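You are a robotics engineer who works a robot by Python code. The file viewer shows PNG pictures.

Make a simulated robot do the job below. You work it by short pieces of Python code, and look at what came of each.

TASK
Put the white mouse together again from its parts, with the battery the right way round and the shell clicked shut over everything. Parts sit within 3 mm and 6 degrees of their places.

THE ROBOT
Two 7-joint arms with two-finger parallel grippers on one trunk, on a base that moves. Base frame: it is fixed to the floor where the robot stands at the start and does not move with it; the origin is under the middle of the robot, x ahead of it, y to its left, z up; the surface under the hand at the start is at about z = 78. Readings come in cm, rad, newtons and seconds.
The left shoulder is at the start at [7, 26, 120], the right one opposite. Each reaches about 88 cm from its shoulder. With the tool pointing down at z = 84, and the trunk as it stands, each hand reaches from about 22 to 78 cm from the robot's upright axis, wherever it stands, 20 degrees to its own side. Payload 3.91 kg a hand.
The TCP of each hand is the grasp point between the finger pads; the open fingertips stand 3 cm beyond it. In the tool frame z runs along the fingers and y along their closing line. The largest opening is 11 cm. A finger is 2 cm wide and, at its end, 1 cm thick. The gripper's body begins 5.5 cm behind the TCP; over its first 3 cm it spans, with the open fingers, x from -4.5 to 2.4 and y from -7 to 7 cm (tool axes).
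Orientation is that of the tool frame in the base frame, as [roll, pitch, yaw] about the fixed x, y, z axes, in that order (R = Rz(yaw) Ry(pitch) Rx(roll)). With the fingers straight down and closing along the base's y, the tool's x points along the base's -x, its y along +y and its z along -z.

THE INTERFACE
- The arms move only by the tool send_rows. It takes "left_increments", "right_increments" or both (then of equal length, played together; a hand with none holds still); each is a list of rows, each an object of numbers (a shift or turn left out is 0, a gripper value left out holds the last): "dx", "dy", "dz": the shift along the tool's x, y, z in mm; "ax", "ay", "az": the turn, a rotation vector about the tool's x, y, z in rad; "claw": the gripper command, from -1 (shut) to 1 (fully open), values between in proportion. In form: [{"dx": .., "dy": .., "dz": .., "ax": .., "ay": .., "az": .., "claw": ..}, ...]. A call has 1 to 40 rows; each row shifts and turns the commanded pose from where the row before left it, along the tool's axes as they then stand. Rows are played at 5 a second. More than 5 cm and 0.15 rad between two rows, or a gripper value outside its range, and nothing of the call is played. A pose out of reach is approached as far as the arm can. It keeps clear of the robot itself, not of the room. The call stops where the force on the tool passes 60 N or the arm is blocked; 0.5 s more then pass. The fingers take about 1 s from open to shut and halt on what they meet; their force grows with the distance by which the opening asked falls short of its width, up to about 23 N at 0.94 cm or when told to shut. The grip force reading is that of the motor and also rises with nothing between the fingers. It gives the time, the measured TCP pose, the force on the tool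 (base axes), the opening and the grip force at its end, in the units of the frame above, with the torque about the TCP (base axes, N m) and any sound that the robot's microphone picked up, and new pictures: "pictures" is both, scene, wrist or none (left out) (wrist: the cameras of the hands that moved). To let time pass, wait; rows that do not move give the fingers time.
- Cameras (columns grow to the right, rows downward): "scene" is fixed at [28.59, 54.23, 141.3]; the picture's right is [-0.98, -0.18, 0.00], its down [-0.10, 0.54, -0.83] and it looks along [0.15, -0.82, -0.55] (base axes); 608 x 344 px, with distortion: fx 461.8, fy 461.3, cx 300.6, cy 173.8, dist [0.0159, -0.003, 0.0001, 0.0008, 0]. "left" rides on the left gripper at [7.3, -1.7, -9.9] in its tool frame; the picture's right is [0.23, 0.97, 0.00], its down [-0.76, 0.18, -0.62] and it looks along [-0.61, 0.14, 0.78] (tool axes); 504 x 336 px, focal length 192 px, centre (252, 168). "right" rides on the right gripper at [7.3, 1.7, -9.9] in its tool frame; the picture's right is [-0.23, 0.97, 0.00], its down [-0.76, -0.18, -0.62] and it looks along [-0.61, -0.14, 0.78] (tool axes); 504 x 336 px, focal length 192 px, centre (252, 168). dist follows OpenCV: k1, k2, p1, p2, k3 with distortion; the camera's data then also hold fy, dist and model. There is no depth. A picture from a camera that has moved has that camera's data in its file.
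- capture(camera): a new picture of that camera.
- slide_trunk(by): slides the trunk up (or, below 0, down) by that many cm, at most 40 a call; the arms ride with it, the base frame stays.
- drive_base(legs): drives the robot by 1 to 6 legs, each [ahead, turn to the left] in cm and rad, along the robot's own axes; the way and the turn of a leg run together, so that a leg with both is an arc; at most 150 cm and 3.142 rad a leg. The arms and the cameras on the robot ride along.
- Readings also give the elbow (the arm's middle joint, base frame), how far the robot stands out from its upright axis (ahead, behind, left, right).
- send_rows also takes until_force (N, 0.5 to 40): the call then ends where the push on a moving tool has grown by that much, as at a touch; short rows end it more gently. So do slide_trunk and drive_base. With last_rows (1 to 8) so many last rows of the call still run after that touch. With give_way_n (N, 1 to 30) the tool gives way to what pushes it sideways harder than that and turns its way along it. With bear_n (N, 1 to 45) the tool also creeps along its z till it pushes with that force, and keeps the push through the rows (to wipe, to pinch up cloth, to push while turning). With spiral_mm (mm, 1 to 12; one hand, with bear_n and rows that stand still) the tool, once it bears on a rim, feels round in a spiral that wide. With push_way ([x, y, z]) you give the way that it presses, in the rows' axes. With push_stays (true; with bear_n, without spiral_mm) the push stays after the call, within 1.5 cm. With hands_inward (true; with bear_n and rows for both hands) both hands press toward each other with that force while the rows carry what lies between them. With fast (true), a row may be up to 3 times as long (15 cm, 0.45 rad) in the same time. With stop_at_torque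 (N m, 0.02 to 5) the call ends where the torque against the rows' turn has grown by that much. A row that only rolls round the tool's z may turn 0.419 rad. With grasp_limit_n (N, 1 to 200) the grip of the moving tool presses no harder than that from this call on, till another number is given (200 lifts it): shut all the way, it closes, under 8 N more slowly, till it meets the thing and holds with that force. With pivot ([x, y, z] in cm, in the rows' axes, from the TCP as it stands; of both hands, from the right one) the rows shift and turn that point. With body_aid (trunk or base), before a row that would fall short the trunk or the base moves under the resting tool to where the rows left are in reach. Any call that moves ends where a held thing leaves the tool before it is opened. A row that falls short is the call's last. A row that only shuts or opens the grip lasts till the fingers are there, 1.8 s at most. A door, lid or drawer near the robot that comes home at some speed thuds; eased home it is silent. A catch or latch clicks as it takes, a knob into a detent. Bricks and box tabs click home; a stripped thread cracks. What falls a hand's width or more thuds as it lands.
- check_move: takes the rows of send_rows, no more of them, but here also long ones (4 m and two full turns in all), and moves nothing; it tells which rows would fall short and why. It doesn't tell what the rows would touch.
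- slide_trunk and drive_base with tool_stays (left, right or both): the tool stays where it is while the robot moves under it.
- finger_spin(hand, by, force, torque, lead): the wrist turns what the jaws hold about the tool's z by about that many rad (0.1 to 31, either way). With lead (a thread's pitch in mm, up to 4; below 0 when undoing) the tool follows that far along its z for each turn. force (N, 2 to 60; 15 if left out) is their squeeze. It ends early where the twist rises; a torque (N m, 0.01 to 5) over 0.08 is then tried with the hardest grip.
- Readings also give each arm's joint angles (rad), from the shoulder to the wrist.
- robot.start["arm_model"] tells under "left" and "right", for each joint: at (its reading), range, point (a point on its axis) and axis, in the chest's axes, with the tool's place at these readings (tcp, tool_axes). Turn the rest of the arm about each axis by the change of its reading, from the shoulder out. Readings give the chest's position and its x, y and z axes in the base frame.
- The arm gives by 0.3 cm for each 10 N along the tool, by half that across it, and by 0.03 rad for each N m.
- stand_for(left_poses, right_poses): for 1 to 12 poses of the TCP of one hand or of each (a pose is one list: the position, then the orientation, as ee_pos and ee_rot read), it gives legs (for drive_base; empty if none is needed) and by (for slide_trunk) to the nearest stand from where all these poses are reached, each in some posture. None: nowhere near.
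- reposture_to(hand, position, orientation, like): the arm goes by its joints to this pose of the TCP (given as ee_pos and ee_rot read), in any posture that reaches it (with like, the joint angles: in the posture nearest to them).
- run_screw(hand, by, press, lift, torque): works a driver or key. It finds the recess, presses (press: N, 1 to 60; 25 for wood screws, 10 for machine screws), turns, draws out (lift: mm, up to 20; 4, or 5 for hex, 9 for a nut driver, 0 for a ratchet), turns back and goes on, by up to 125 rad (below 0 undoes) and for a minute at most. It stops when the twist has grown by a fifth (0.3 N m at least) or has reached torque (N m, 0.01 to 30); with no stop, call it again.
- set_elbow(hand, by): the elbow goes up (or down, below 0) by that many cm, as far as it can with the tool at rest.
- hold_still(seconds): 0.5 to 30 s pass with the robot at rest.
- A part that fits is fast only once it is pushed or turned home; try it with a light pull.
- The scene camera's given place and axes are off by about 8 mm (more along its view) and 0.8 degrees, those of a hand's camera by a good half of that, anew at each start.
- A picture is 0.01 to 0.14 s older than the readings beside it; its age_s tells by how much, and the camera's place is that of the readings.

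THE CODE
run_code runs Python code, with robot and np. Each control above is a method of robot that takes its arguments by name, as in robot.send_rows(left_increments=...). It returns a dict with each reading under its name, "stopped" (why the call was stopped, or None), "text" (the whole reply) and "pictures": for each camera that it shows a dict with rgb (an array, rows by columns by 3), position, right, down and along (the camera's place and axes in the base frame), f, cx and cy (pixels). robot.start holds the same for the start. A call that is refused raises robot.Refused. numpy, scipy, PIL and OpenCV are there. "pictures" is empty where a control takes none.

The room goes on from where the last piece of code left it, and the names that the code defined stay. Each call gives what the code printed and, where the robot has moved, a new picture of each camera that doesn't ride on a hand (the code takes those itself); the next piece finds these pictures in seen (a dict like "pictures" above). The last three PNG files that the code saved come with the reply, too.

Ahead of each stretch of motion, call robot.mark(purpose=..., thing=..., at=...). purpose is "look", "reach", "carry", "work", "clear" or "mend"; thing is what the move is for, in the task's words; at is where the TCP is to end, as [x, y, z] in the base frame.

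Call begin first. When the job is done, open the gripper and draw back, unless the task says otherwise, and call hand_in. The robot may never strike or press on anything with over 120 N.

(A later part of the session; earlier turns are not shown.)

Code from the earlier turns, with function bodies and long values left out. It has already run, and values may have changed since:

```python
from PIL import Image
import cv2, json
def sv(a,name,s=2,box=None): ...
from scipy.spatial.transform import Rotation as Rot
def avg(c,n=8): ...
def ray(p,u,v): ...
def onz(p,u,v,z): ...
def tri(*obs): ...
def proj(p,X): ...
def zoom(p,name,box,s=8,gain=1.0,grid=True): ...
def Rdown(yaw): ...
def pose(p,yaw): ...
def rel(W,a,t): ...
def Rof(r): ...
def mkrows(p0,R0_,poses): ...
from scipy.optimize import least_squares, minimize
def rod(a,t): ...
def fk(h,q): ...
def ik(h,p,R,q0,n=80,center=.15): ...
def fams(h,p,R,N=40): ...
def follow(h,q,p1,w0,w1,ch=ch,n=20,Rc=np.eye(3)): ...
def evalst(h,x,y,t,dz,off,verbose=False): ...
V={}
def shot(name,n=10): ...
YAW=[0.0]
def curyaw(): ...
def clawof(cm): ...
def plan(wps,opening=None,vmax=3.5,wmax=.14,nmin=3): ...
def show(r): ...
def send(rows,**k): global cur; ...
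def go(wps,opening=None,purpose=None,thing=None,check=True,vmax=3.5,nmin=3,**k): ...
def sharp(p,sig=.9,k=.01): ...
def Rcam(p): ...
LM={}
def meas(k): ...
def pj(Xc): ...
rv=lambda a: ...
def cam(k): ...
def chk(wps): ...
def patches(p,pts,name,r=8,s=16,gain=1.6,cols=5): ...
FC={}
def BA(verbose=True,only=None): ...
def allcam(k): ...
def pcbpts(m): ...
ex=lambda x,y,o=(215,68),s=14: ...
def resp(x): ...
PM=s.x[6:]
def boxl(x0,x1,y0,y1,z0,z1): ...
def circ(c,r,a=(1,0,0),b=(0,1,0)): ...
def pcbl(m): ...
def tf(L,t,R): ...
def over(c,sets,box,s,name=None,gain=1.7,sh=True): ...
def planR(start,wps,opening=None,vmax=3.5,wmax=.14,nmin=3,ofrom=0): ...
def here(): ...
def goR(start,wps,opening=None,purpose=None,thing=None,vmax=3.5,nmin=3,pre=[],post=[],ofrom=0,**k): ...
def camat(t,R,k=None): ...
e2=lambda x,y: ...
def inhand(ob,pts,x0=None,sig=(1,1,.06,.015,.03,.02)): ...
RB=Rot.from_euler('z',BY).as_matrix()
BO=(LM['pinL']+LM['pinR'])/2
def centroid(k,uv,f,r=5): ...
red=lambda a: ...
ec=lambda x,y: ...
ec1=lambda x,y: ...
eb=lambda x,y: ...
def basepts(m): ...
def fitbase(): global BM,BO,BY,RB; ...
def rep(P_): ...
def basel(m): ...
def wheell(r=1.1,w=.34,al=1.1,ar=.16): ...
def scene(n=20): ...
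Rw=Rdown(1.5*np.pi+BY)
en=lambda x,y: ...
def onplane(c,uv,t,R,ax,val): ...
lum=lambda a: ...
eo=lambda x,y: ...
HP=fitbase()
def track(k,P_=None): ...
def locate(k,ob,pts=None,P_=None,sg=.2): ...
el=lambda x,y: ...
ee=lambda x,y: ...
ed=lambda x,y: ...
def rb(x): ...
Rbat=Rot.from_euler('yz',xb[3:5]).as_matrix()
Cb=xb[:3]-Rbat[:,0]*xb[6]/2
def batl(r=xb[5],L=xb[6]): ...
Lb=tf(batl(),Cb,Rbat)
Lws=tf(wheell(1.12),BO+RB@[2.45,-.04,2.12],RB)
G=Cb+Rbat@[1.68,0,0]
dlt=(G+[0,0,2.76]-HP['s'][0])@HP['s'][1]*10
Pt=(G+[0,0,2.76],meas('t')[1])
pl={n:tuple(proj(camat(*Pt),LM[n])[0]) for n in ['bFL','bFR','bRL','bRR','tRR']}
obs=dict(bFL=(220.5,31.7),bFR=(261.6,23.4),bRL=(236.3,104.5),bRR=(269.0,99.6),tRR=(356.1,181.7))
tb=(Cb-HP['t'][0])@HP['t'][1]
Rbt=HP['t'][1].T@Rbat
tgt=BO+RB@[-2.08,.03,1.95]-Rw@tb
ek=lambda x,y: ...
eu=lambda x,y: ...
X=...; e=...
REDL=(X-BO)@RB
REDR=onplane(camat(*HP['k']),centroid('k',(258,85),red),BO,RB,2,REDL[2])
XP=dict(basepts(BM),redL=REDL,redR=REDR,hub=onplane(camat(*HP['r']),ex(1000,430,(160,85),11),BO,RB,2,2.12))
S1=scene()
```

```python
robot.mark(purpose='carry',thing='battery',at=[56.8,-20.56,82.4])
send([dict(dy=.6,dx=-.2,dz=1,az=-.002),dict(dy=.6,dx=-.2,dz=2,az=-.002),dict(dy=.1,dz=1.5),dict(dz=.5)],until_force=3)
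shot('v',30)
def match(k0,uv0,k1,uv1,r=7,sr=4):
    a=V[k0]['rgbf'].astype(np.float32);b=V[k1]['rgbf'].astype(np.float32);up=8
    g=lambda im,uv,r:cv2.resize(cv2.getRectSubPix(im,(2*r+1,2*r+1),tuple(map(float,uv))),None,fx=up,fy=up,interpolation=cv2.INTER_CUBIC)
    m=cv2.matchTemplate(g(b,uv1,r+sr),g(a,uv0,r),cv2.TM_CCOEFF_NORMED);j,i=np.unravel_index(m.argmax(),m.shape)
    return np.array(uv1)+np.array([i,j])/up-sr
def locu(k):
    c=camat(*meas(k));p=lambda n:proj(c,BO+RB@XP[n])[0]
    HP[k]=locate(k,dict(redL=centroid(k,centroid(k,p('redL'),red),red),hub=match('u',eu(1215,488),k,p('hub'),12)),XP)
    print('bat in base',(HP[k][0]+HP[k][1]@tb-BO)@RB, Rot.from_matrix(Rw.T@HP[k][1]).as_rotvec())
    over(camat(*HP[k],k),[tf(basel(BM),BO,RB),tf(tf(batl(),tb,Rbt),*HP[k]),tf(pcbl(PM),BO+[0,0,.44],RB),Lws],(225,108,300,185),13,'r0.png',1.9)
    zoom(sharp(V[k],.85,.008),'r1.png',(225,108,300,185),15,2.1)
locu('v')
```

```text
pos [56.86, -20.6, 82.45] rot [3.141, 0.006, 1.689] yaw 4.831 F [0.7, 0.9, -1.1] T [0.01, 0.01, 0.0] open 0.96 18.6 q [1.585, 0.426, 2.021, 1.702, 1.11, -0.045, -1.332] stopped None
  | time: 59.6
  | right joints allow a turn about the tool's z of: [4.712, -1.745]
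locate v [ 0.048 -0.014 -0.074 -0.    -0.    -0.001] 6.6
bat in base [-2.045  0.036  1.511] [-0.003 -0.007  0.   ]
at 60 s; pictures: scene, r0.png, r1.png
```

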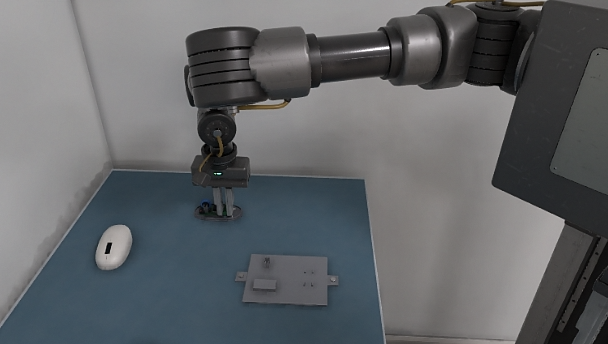

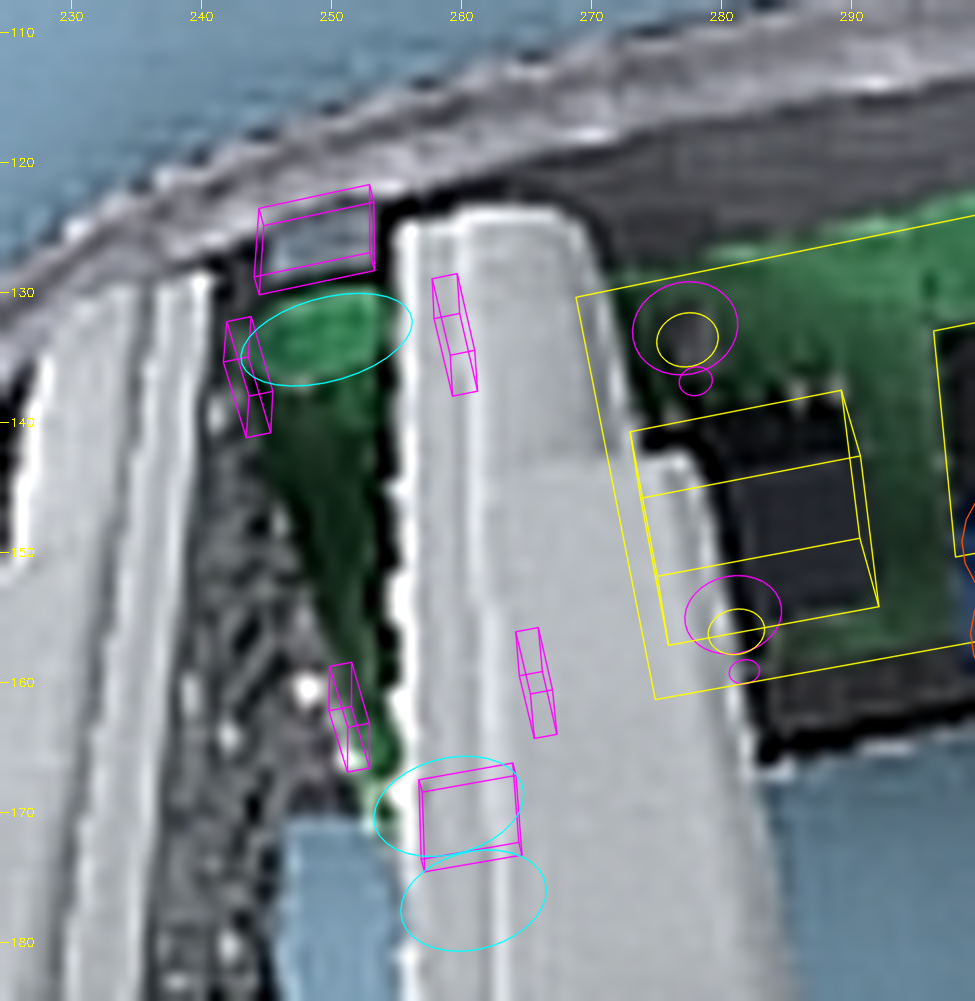

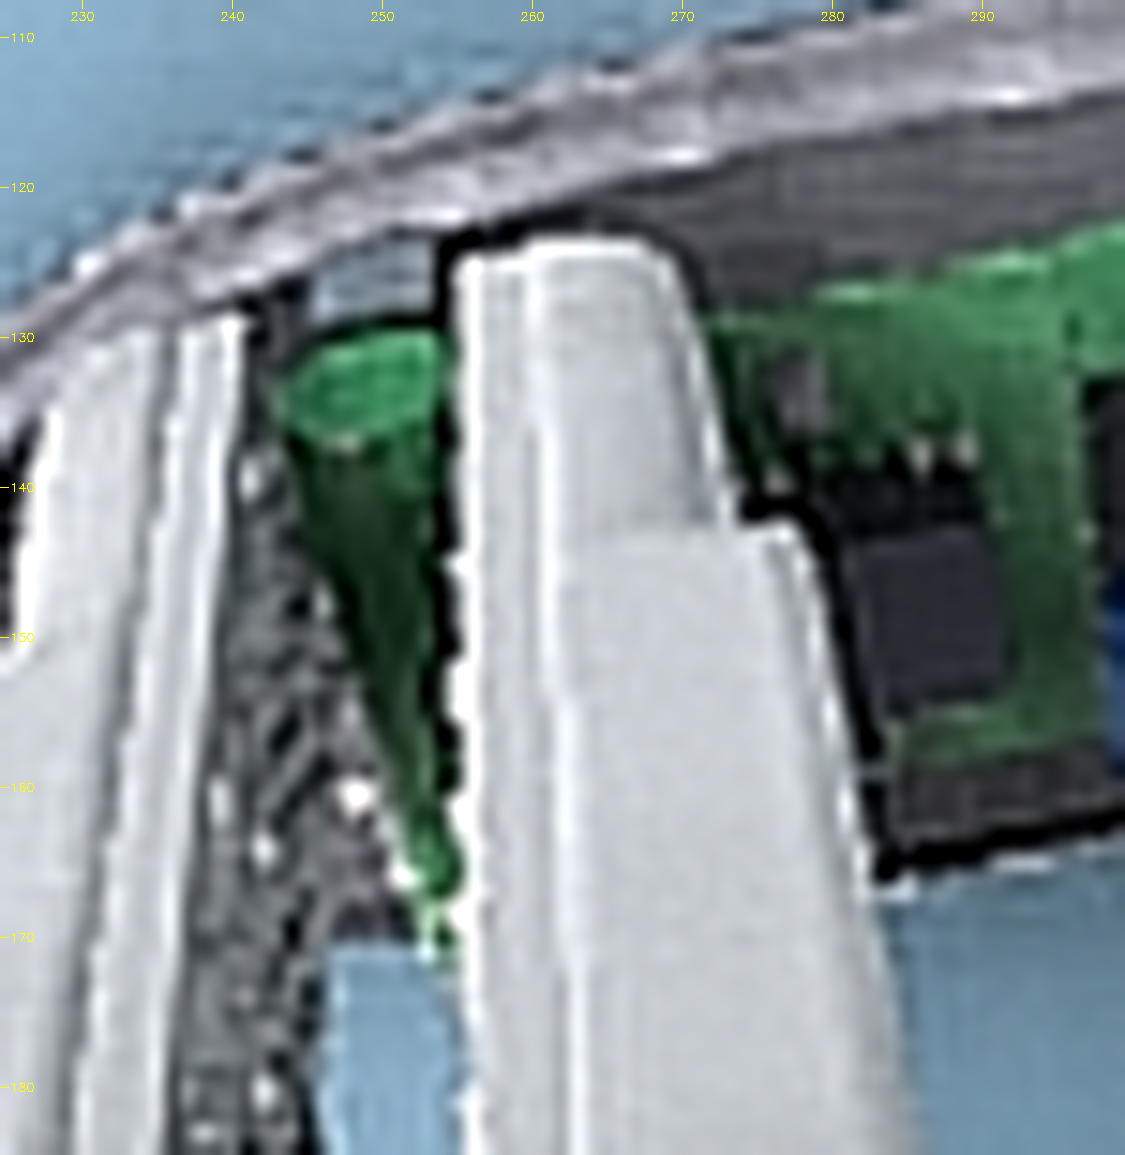

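```python
robot.mark(purpose='carry',thing='battery',at=[56.8,-20.56,81.6])
send([dict(dy=-.2,dz=.7),dict(dy=-.1,dz=.8)]+[dict(dz=.8)]*12,until_force=3)
shot('w',30);locu('w')
```

```text
pos [56.86, -20.51, 81.88] rot [3.141, 0.01, 1.689] yaw 4.831 F [-0.4, 0.0, -0.4] T [-0.04, 0.02, 0.01] open 0.96 18.7 q [1.571, 0.428, 2.032, 1.693, 1.107, -0.054, -1.326] stopped stopped in row 11 (right hand): the force on the tool changed by as much as was asked; the commanded pose now lies on the row's line, as far along as the tool got
  | time: 62.2
  | right joints allow a turn about the tool's z of: [4.712, -1.745]
  | stopped in row 11 (right hand): the force on the tool changed by as much as was asked; the commanded pose now lies on the row's line, as far along as the tool got
locate w [-0.022 -0.026 -0.097 -0.    -0.    -0.001] 7.0
bat in base [-2.074  0.03   0.905] [-0.002 -0.009  0.   ]
at 62 s; pictures: scene, r0.png, r1.png
```

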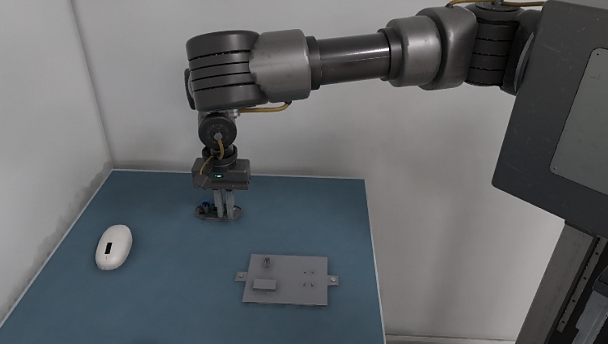

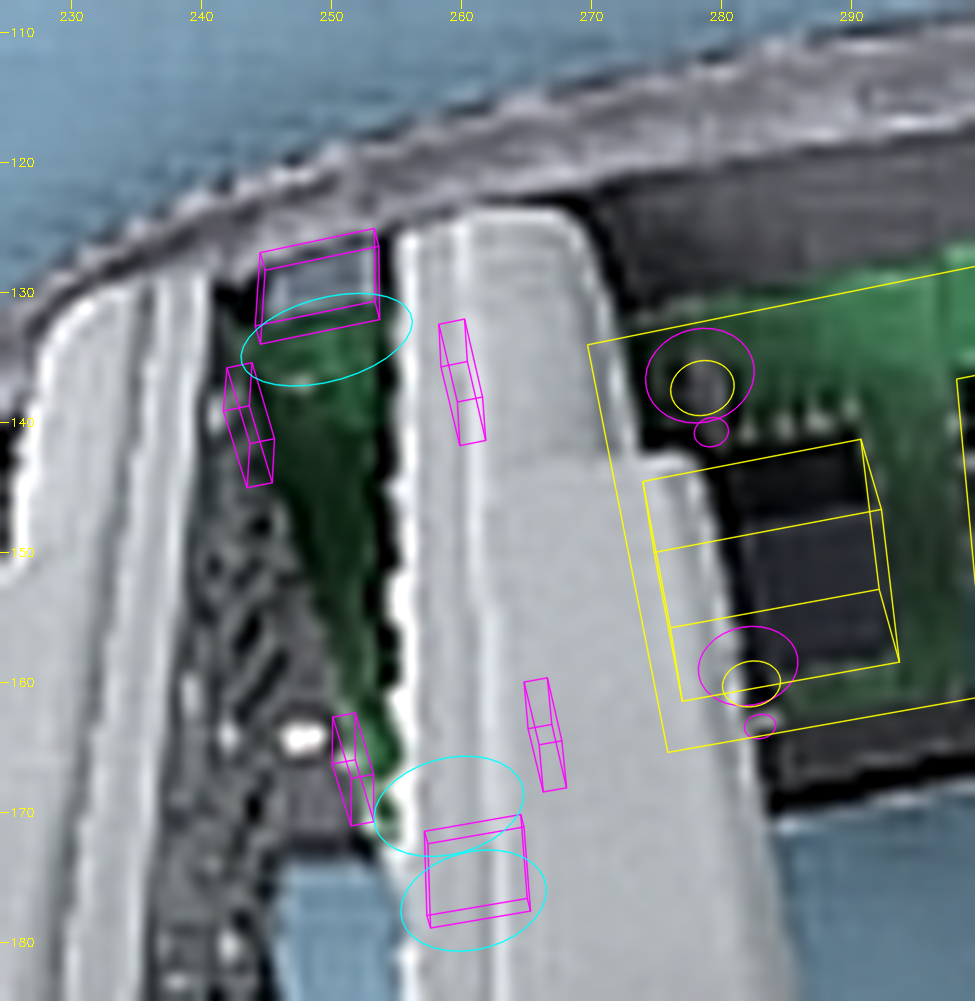

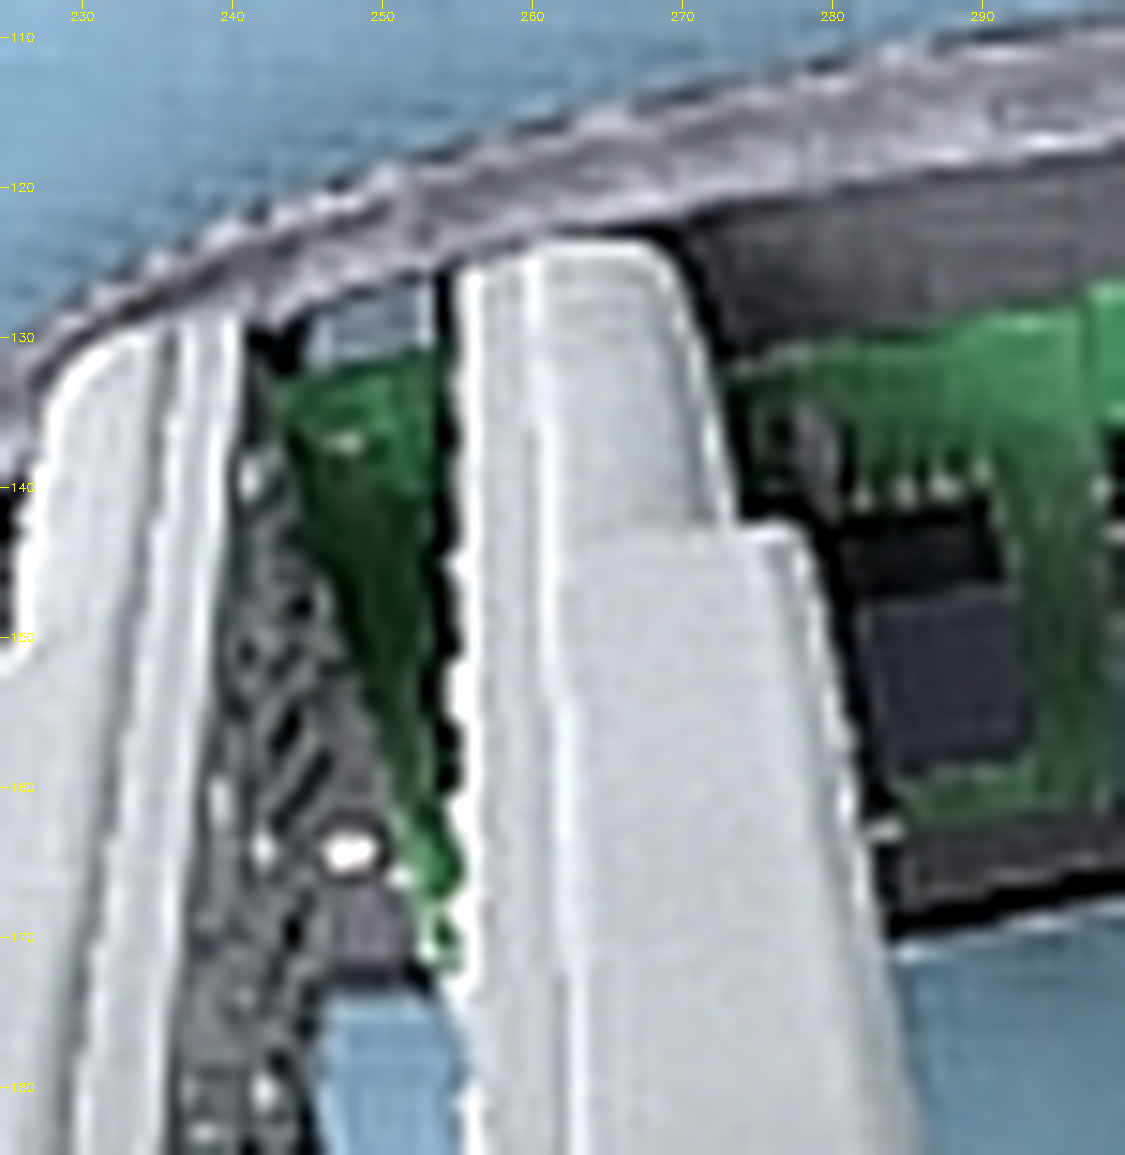

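```python
robot.mark(purpose='clear',thing='battery',at=[56.8,-20.5,83.6])
send([dict(dz=-.3,claw=clawof(1.45)),dict(dz=0),dict(dz=0),dict(dz=0),dict(dz=-2),dict(dz=-4),dict(dz=-5),dict(dz=-4),dict(dz=-2,claw=clawof(3.0)),dict(dz=0)])
shot('x',30);locu('x')
Lbs=tf(batl(),BO+RB@[-2.08,.03,.525],RB@rv([0,0,np.pi/2]))
over(camat(*HP['x'],'x'),[tf(basel(BM),BO,RB),Lbs,tf(pcbl(PM),BO+[0,0,.44],RB),Lws],(220,103,300,180),13,'r0.png',1.7)
S1=scene();over(S1,[tf(basel(BM),BO,RB),Lbs],(200,186,245,222),28,'r2.png',2.2,False);
```

```text
pos [56.91, -20.61, 83.63] rot [3.141, 0.01, 1.689] yaw 4.831 F [-0.2, 0.0, 0.1] T [0.02, 0.01, 0.01] open 3.04 0.1 q [1.606, 0.419, 1.993, 1.721, 1.127, -0.033, -1.346] stopped None
  | time: 64.4
  | right joints allow a turn about the tool's z of: [4.712, -1.745]
locate x [ 0.029  0.026 -0.085 -0.     0.    -0.   ] 4.2
bat in base [-2.011 -0.029  2.684] [-0.001 -0.009 -0.001]
at 64 s; pictures: scene, r1.png, r0.png, r2.png
```

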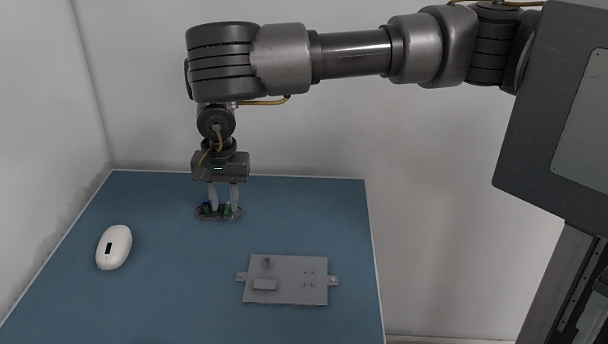

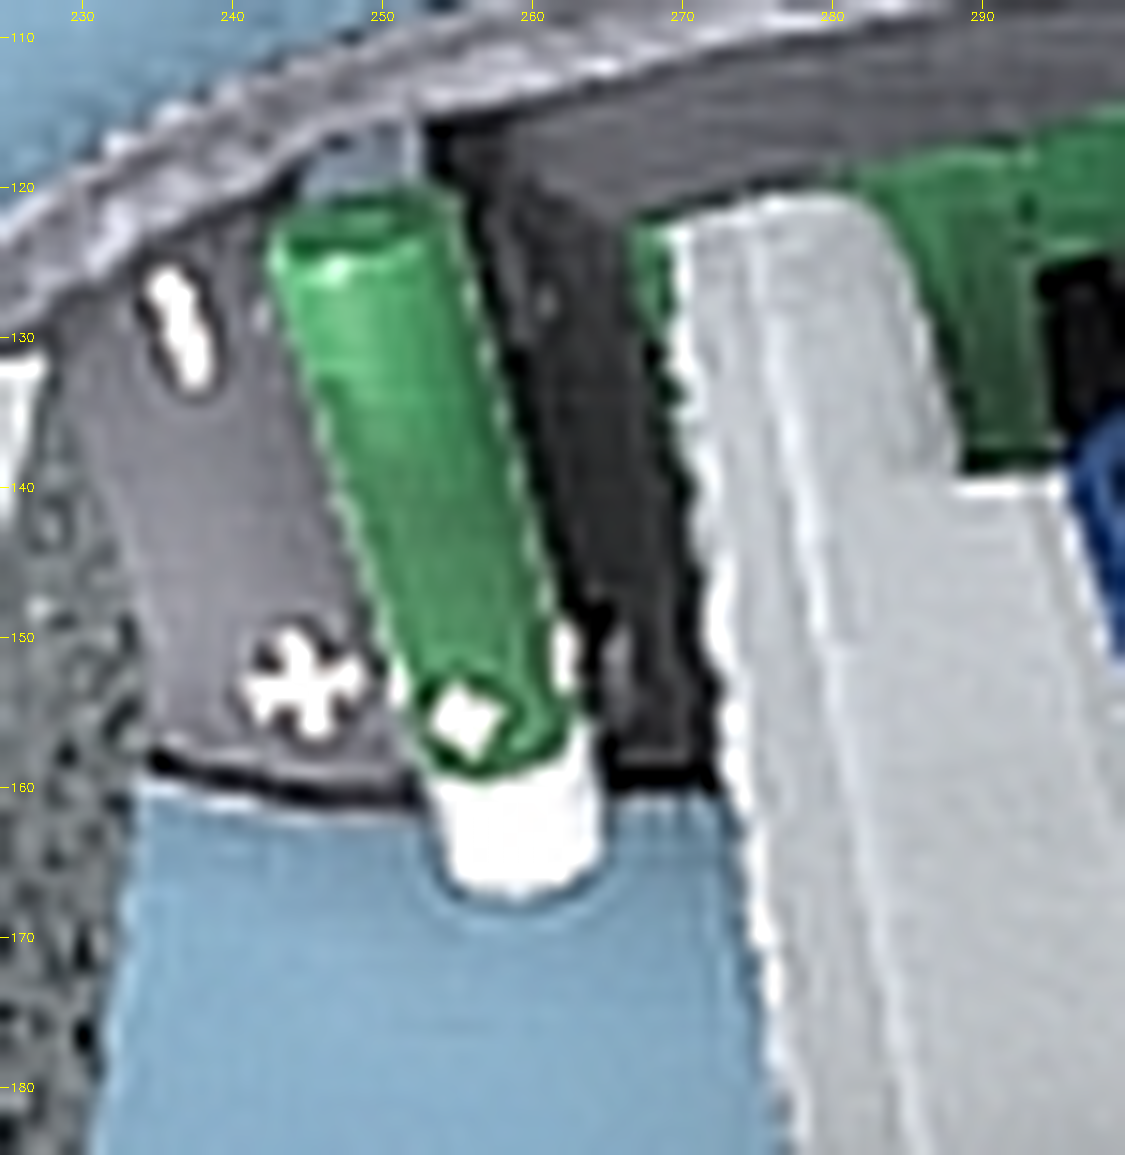

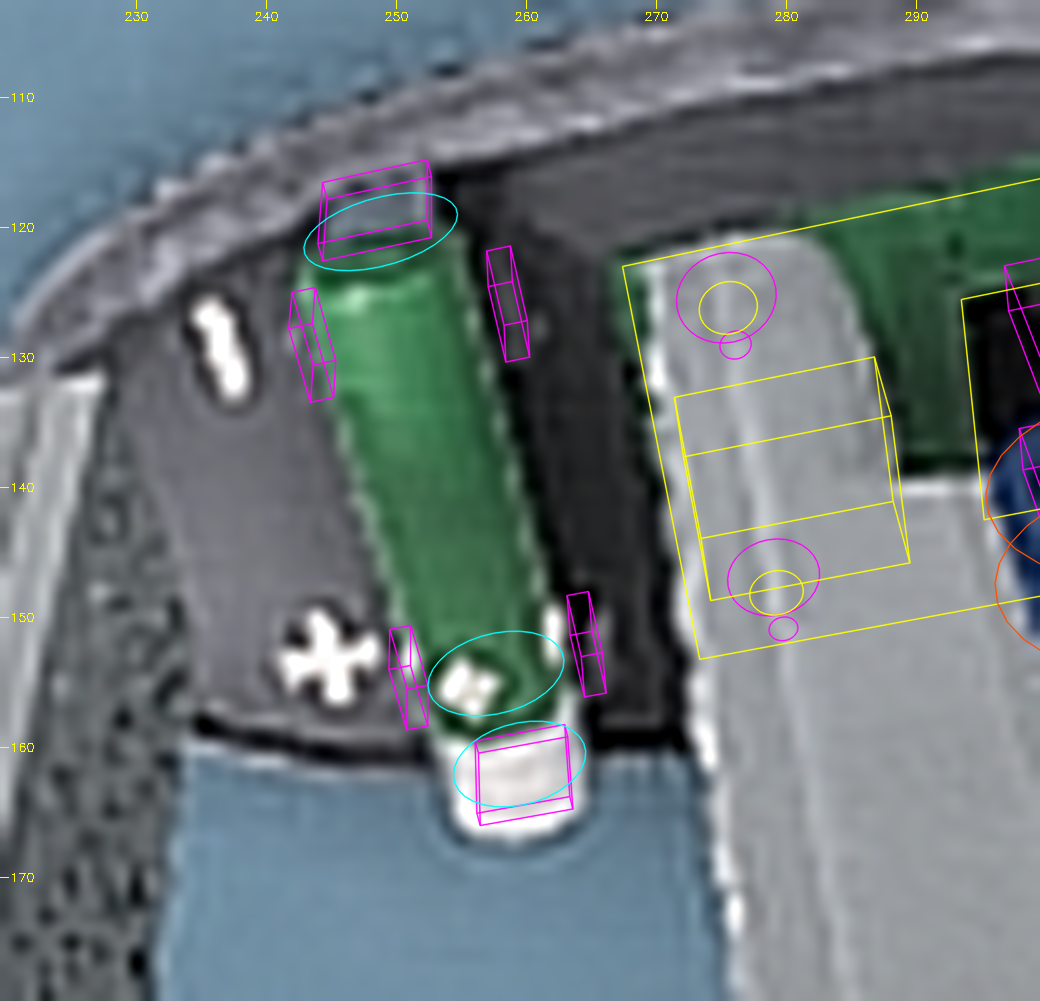

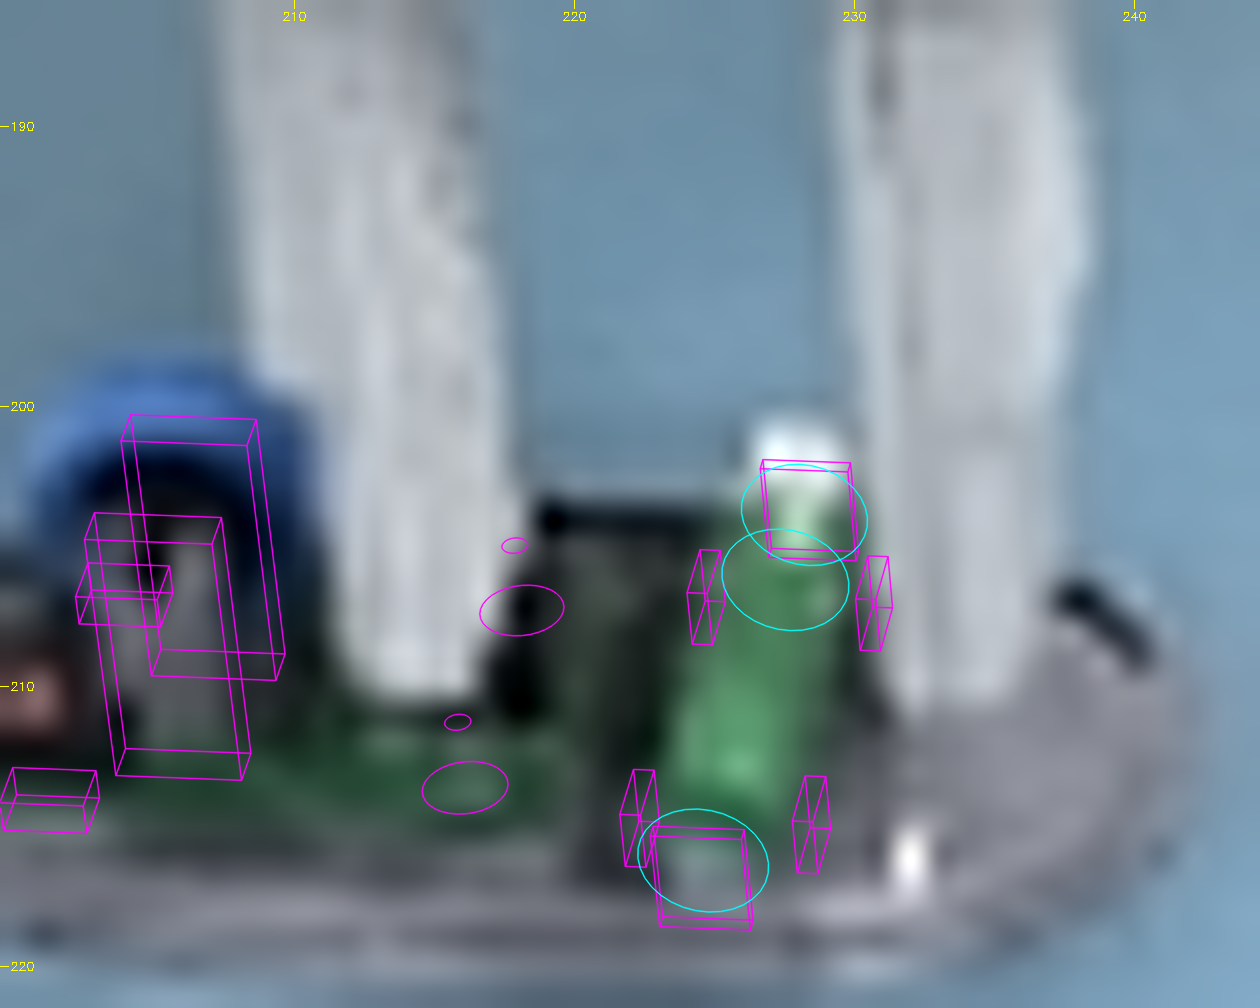

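```python
robot.mark(purpose='work',thing='battery',at=[57.0,-22.23,82.2])
send([dict(dx=-3,dy=-.1,dz=.5,claw=clawof(2.0)),dict(dx=-5.5,dy=-.2,dz=1.5,claw=clawof(.8)),dict(dx=-5,dy=-.2,dz=2,claw=-1),dict(dx=-2.5,dy=-.1,dz=2),dict(dx=-.5,dz=1.5)])
send([dict(dz=1)]*14,until_force=15)
shot('y',20);locu('y')
```

```text
pos [57.02, -22.34, 82.97] rot [-3.141, -0.002, 1.692] yaw 4.834 F [0.3, 0.0, 0.0] T [0.02, 0.03, -0.01] open 0.0 0.1 q [1.585, 0.468, 2.002, 1.691, 1.136, -0.04, -1.368] stopped None
  | time: 65.7
  | right joints allow a turn about the tool's z of: [4.712, -1.745]
pos [57.02, -22.25, 82.24] rot [-3.141, -0.002, 1.692] yaw 4.834 F [-0.9, -1.0, 3.2] T [0.04, -0.01, 0.0] open 0.0 0.7 q [1.571, 0.468, 2.014, 1.677, 1.131, -0.047, -1.356] stopped stopped in row 14 (right hand): the force on the tool changed by as much as was asked; the commanded pose now lies on the row's line, as far along as the tool got
  | time: 68.9
  | right joints allow a turn about the tool's z of: [4.712, -1.745]
  | heard: snap
  | stopped in row 14 (right hand): the force on the tool changed by as much as was asked; the commanded pose now lies on the row's line, as far along as the tool got
locate y [ 0.013 -0.001 -0.064 -0.    -0.    -0.001] 4.8
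bat in base [-2.115 -1.654  1.343] [ 0.001  0.001 -0.001]
at 69 s; pictures: scene, r0.png, r1.png
```

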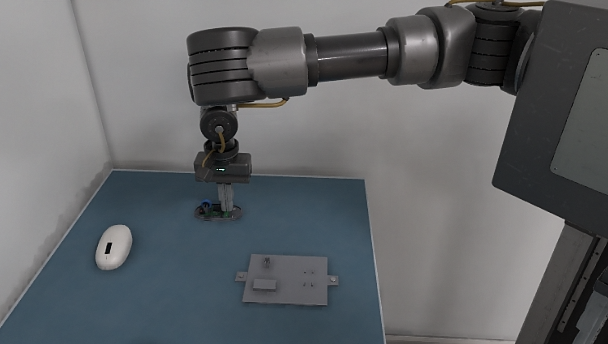

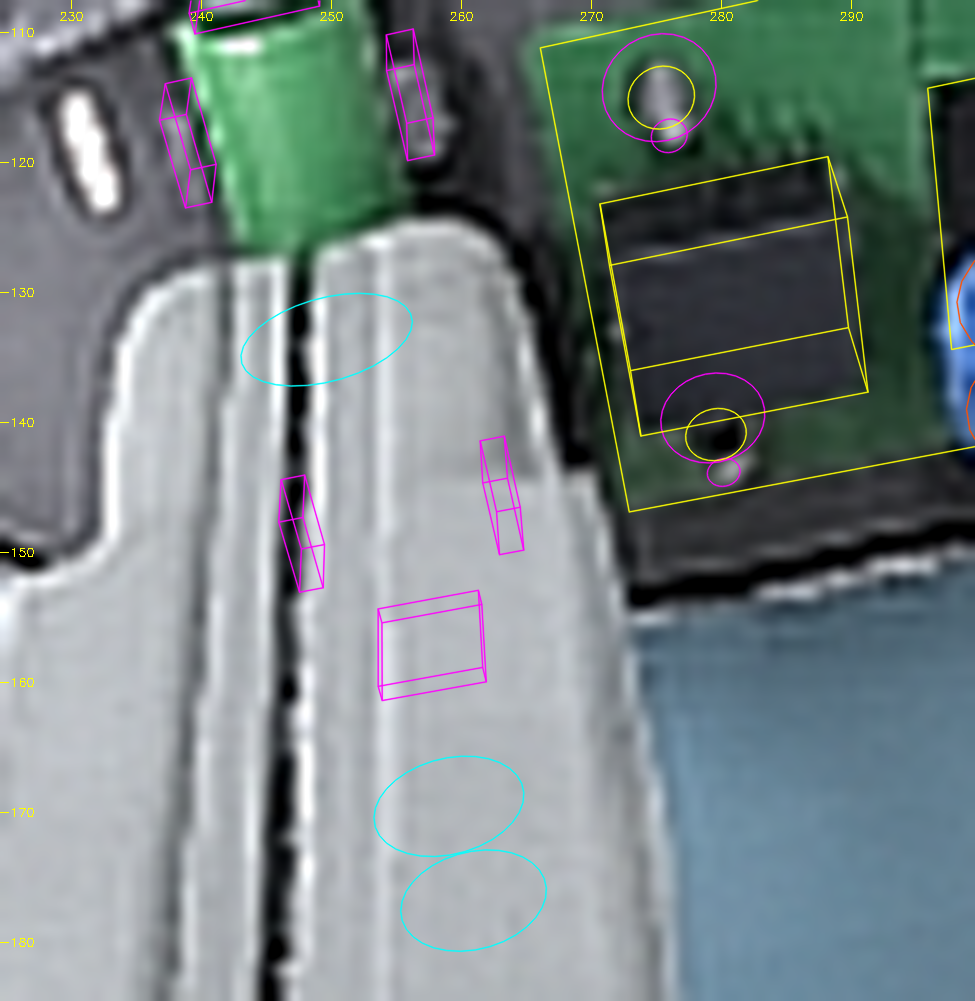

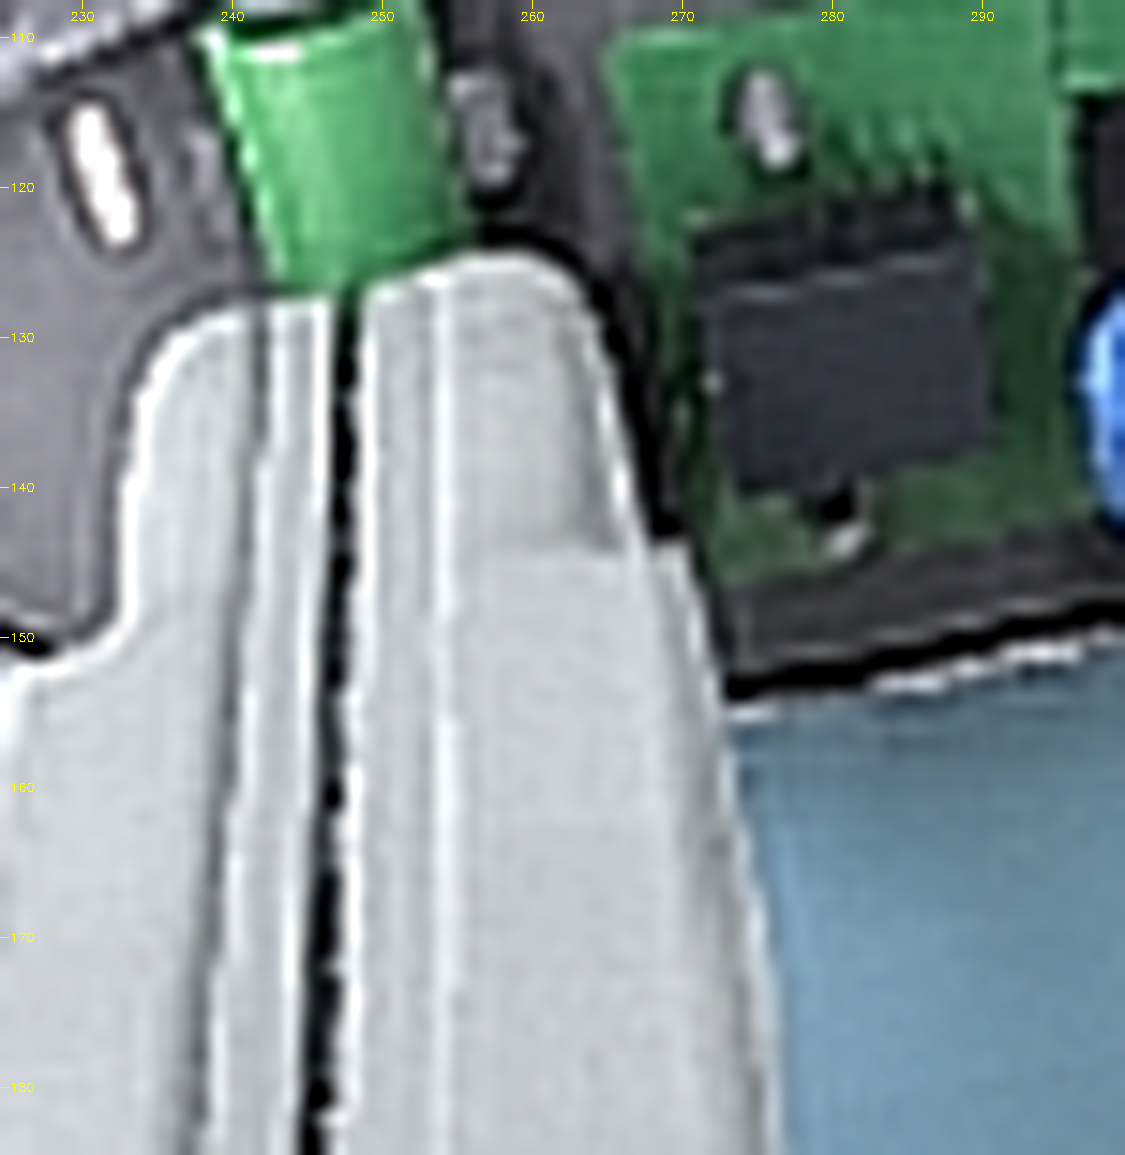

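```python
zoom(FC['S0'],'r0.png',(85,215,145,280),16,1.3)
zoom(sharp(V['b'],.85,.008),'r1.png',(55,150,145,225),12,1.2)
zoom(FC['L0'],'r2.png',(140,168,200,198),16,1.2);
```

```text
at 69 s; pictures: r0.png, r1.png, r2.png
```

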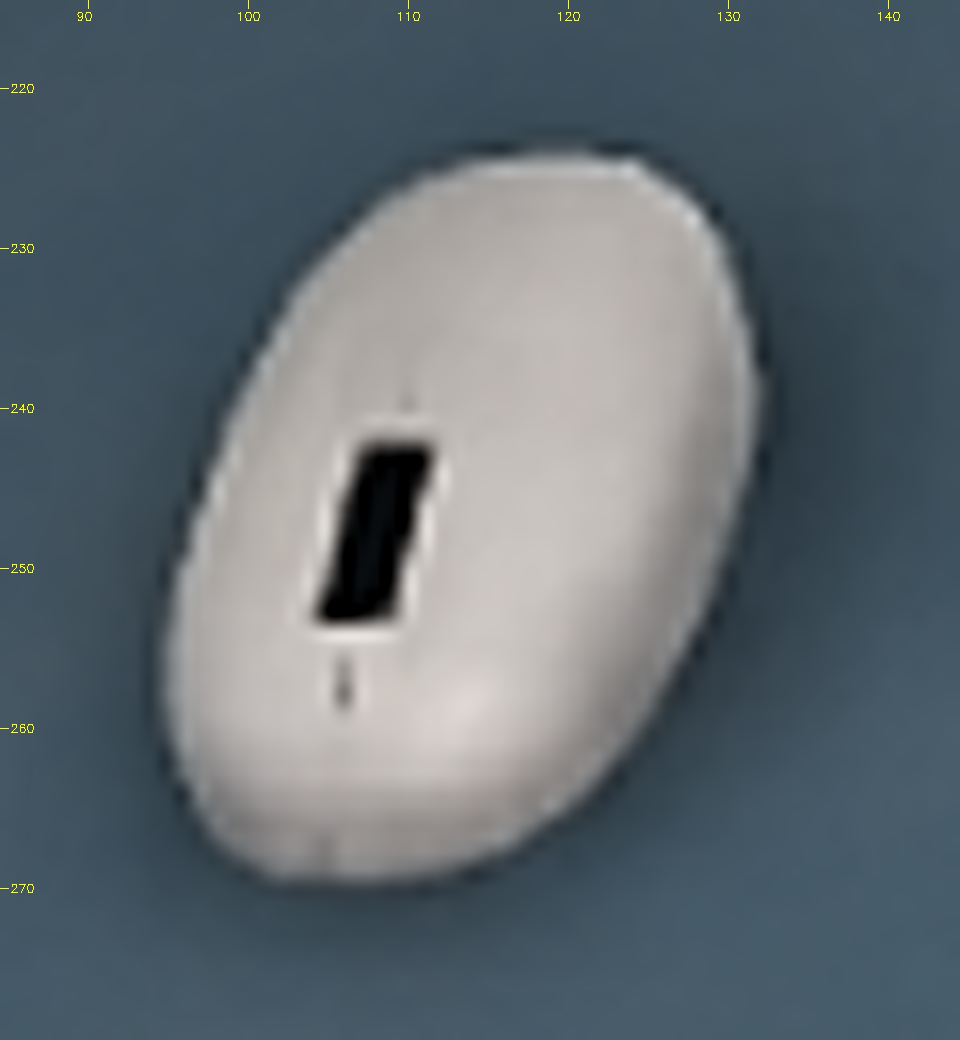

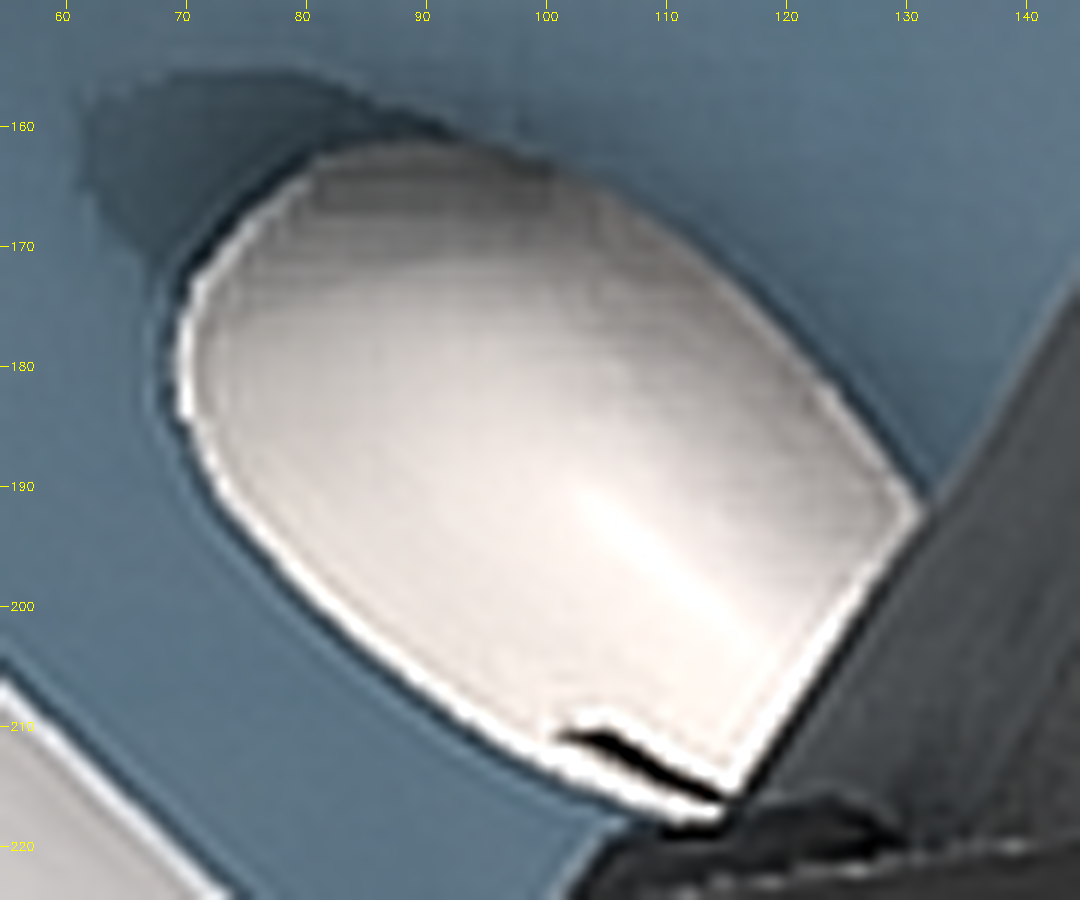

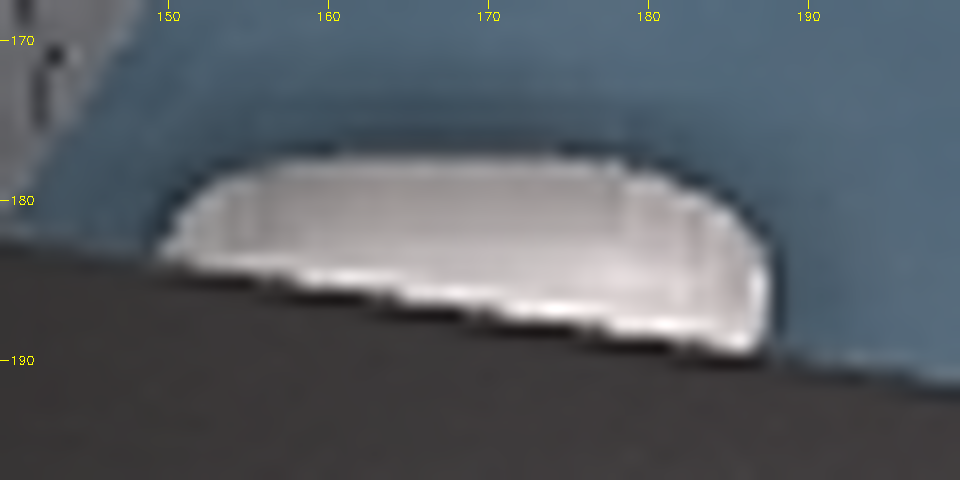

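```python
from scipy.ndimage import map_coordinates
def projd(c,X):
    if 'dist' not in c: return proj(c,X)
    X=np.atleast_2d(X)-c['position'];Xc=np.c_[X@c['right'],X@c['down'],X@c['along']]
    K=np.array([[c['f'],0,c['cx']],[0,c['fy'],c['cy']],[0,0,1]]);return cv2.projectPoints(Xc,np.zeros(3),np.zeros(3),K,c['dist'])[0][:,0]
def se(x0,a,b,n,k,z,N=120):
    t=np.linspace(0,2*np.pi,N+1);c,s=np.cos(t),np.sin(t);r=(abs(c)**n+abs(s)**n)**(-1/n);x=r*c;return np.c_[x0+a*x,b*r*s*(1+k*x),np.full(N+1,z)]
def sed(X,x0,a,b,n,k):
    x=(X[:,0]-x0)/a;y=X[:,1]/b/(1+k*x);return ((abs(x)**n+abs(y)**n)**(1/n)-1)*3.5
def rect(c,t,R,z,name=None,s=110,gain=1.8,xr=(-6.5,6.5),yr=3.8):
    xs=np.arange(xr[0],xr[1],1/s);ys=np.arange(yr,-yr,-1/s);X,Y=np.meshgrid(xs,ys)
    uv=proj(c,np.c_[X.ravel(),Y.ravel(),np.full(X.size,z)]@R.T+t).astype(np.float32).reshape(*X.shape,2)
    return np.clip(cv2.remap(sharp(c,.85,.008)['rgbf'].astype(np.float32),uv[...,0],uv[...,1],cv2.INTER_CUBIC)*gain,0,255).astype(np.uint8)
def edges(c,Lw,w=3.5,front=.08):
    uv=projd(c,Lw);T=np.gradient(Lw,axis=0);N3=np.c_[T[:,1],-T[:,0],0*T[:,0]];N3/=np.linalg.norm(N3,axis=1)[:,None]
    A=c['rgbf'];G_=A[...,2]-A[...,0];out=[]
    for i in range(len(uv)-1):
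        v=c['position']-Lw[i]
        if N3[i]@v/np.linalg.norm(v)<front: continue
        tt=uv[(i+1)]-uv[i-1 if i else -2];n=np.array([tt[1],-tt[0]]);n/=np.linalg.norm(n)
        if n@(projd(c,Lw[i]+.1*N3[i])[0]-uv[i])<0:n=-n
        s=np.linspace(-w,w,57);p=uv[i]+s[:,None]*n
        if p.min()<1: continue
        g=map_coordinates(G_,p.T[::-1],order=1)
        if g[-1]-g[0]<12 or g[0]>9: continue
        m=(g[0]+g[-1])/2;j=np.where(g<m)[0][-1];out.append(uv[i]+n*(s[j]+(m-g[j])/(g[j+1]-g[j])*(s[1]-s[0])))
    return np.array(out).reshape(-1,2)
bo=np.array([0,5.35,2.9,2.6,0,-.25])
for it in range(3):
    E={k:edges(camat(*HP[k],k),se(*bo)@RB.T+BO) for k in ['b','c','h','k','n','o','p','r','u','x']}
    RY=[(k,)+ray(camat(*HP[k]),*uv) for k in E for uv in E[k]];O_=(np.array([r[1] for r in RY])-BO)@RB;D_=np.array([r[2] for r in RY])@RB
    s=least_squares(lambda x:sed(O_+D_*((x[5]-O_[:,2])/D_[:,2])[:,None],*x[:5])/.03,bo,loss='soft_l1');bo=s.x
    print(bo,len(RY),np.std(s.fun))
print({k:round(float(np.mean([f for f,r in zip(s.fun,RY) if r[0]==k])*.03),3) for k in E})
def ring(z): return se(*bo[:5],z)
over(camat(*HP['o'],'o'),[tf([ring(bo[5])],BO,RB),tf([ring(0)],BO,RB)],(160,85,290,165),11,'r0.png',1.9)
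over(camat(*HP['h'],'h'),[tf([ring(bo[5])],BO,RB),tf([ring(0)],BO,RB)],(205,42,290,140),11,'r1.png',1.9)
ZT=BO[2]+bo[5]
es=lambda x,y:ex(x,y,(85,215),16);eb2=lambda x,y:ex(x,y,(55,150),12);eL=lambda x,y:ex(x,y,(140,168),16)
X=np.array([onz(FC['S0'],*es(*p),ZT) for p in [(280,882),(400,884),(500,852),(600,775),(680,650),(740,500),(763,400)]]+[onz(camat(*HP['b']),*eb2(*p),ZT) for p in [(320,160),(420,143),(560,172),(700,255),(830,385),(910,490)]]+[onz(FC['L0'],*eL(*p),ZT) for p in [(260,165),(450,150),(620,160),(720,205),(765,245)]])
s=least_squares(lambda x:sed((X-[x[0],x[1],0])@rv([0,0,x[2]]),*bo[:5]),[73,-7,1.6]);SH=s.x;print(SH,s.fun,ZT)
```

```text
[-0.061  5.427  2.906  2.58  -0.007 -0.242] 301 0.7030504387333644
[-0.064  5.431  2.906  2.577 -0.008 -0.242] 301 0.7116017763079718
[-0.063  5.431  2.907  2.577 -0.008 -0.242] 301 0.7120557129846217
numpy/_core/fromnumeric.py:3860: RuntimeWarning: Mean of empty slice.
  return _methods._mean(a, axis=axis, dtype=dtype,
numpy/_core/_methods.py:144: RuntimeWarning: invalid value encountered in scalar divide
  ret = ret.dtype.type(ret / rcount)
{'b': 0.031, 'c': nan, 'h': 0.003, 'k': 0.015, 'n': -0.008, 'o': -0.02, 'p': -0.026, 'r': 0.001, 'u': 0.008, 'x': 0.01}
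[75.137 -6.923  1.807] [ 0.033  0.045 -0.006 -0.048 -0.113 -0.067  0.006  0.072  0.043 -0.012  0.015  0.017 -0.002  0.03   0.065  0.145 -0.039  0.068] 77.89505849965661
at 69 s; pictures: r0.png, r1.png
```

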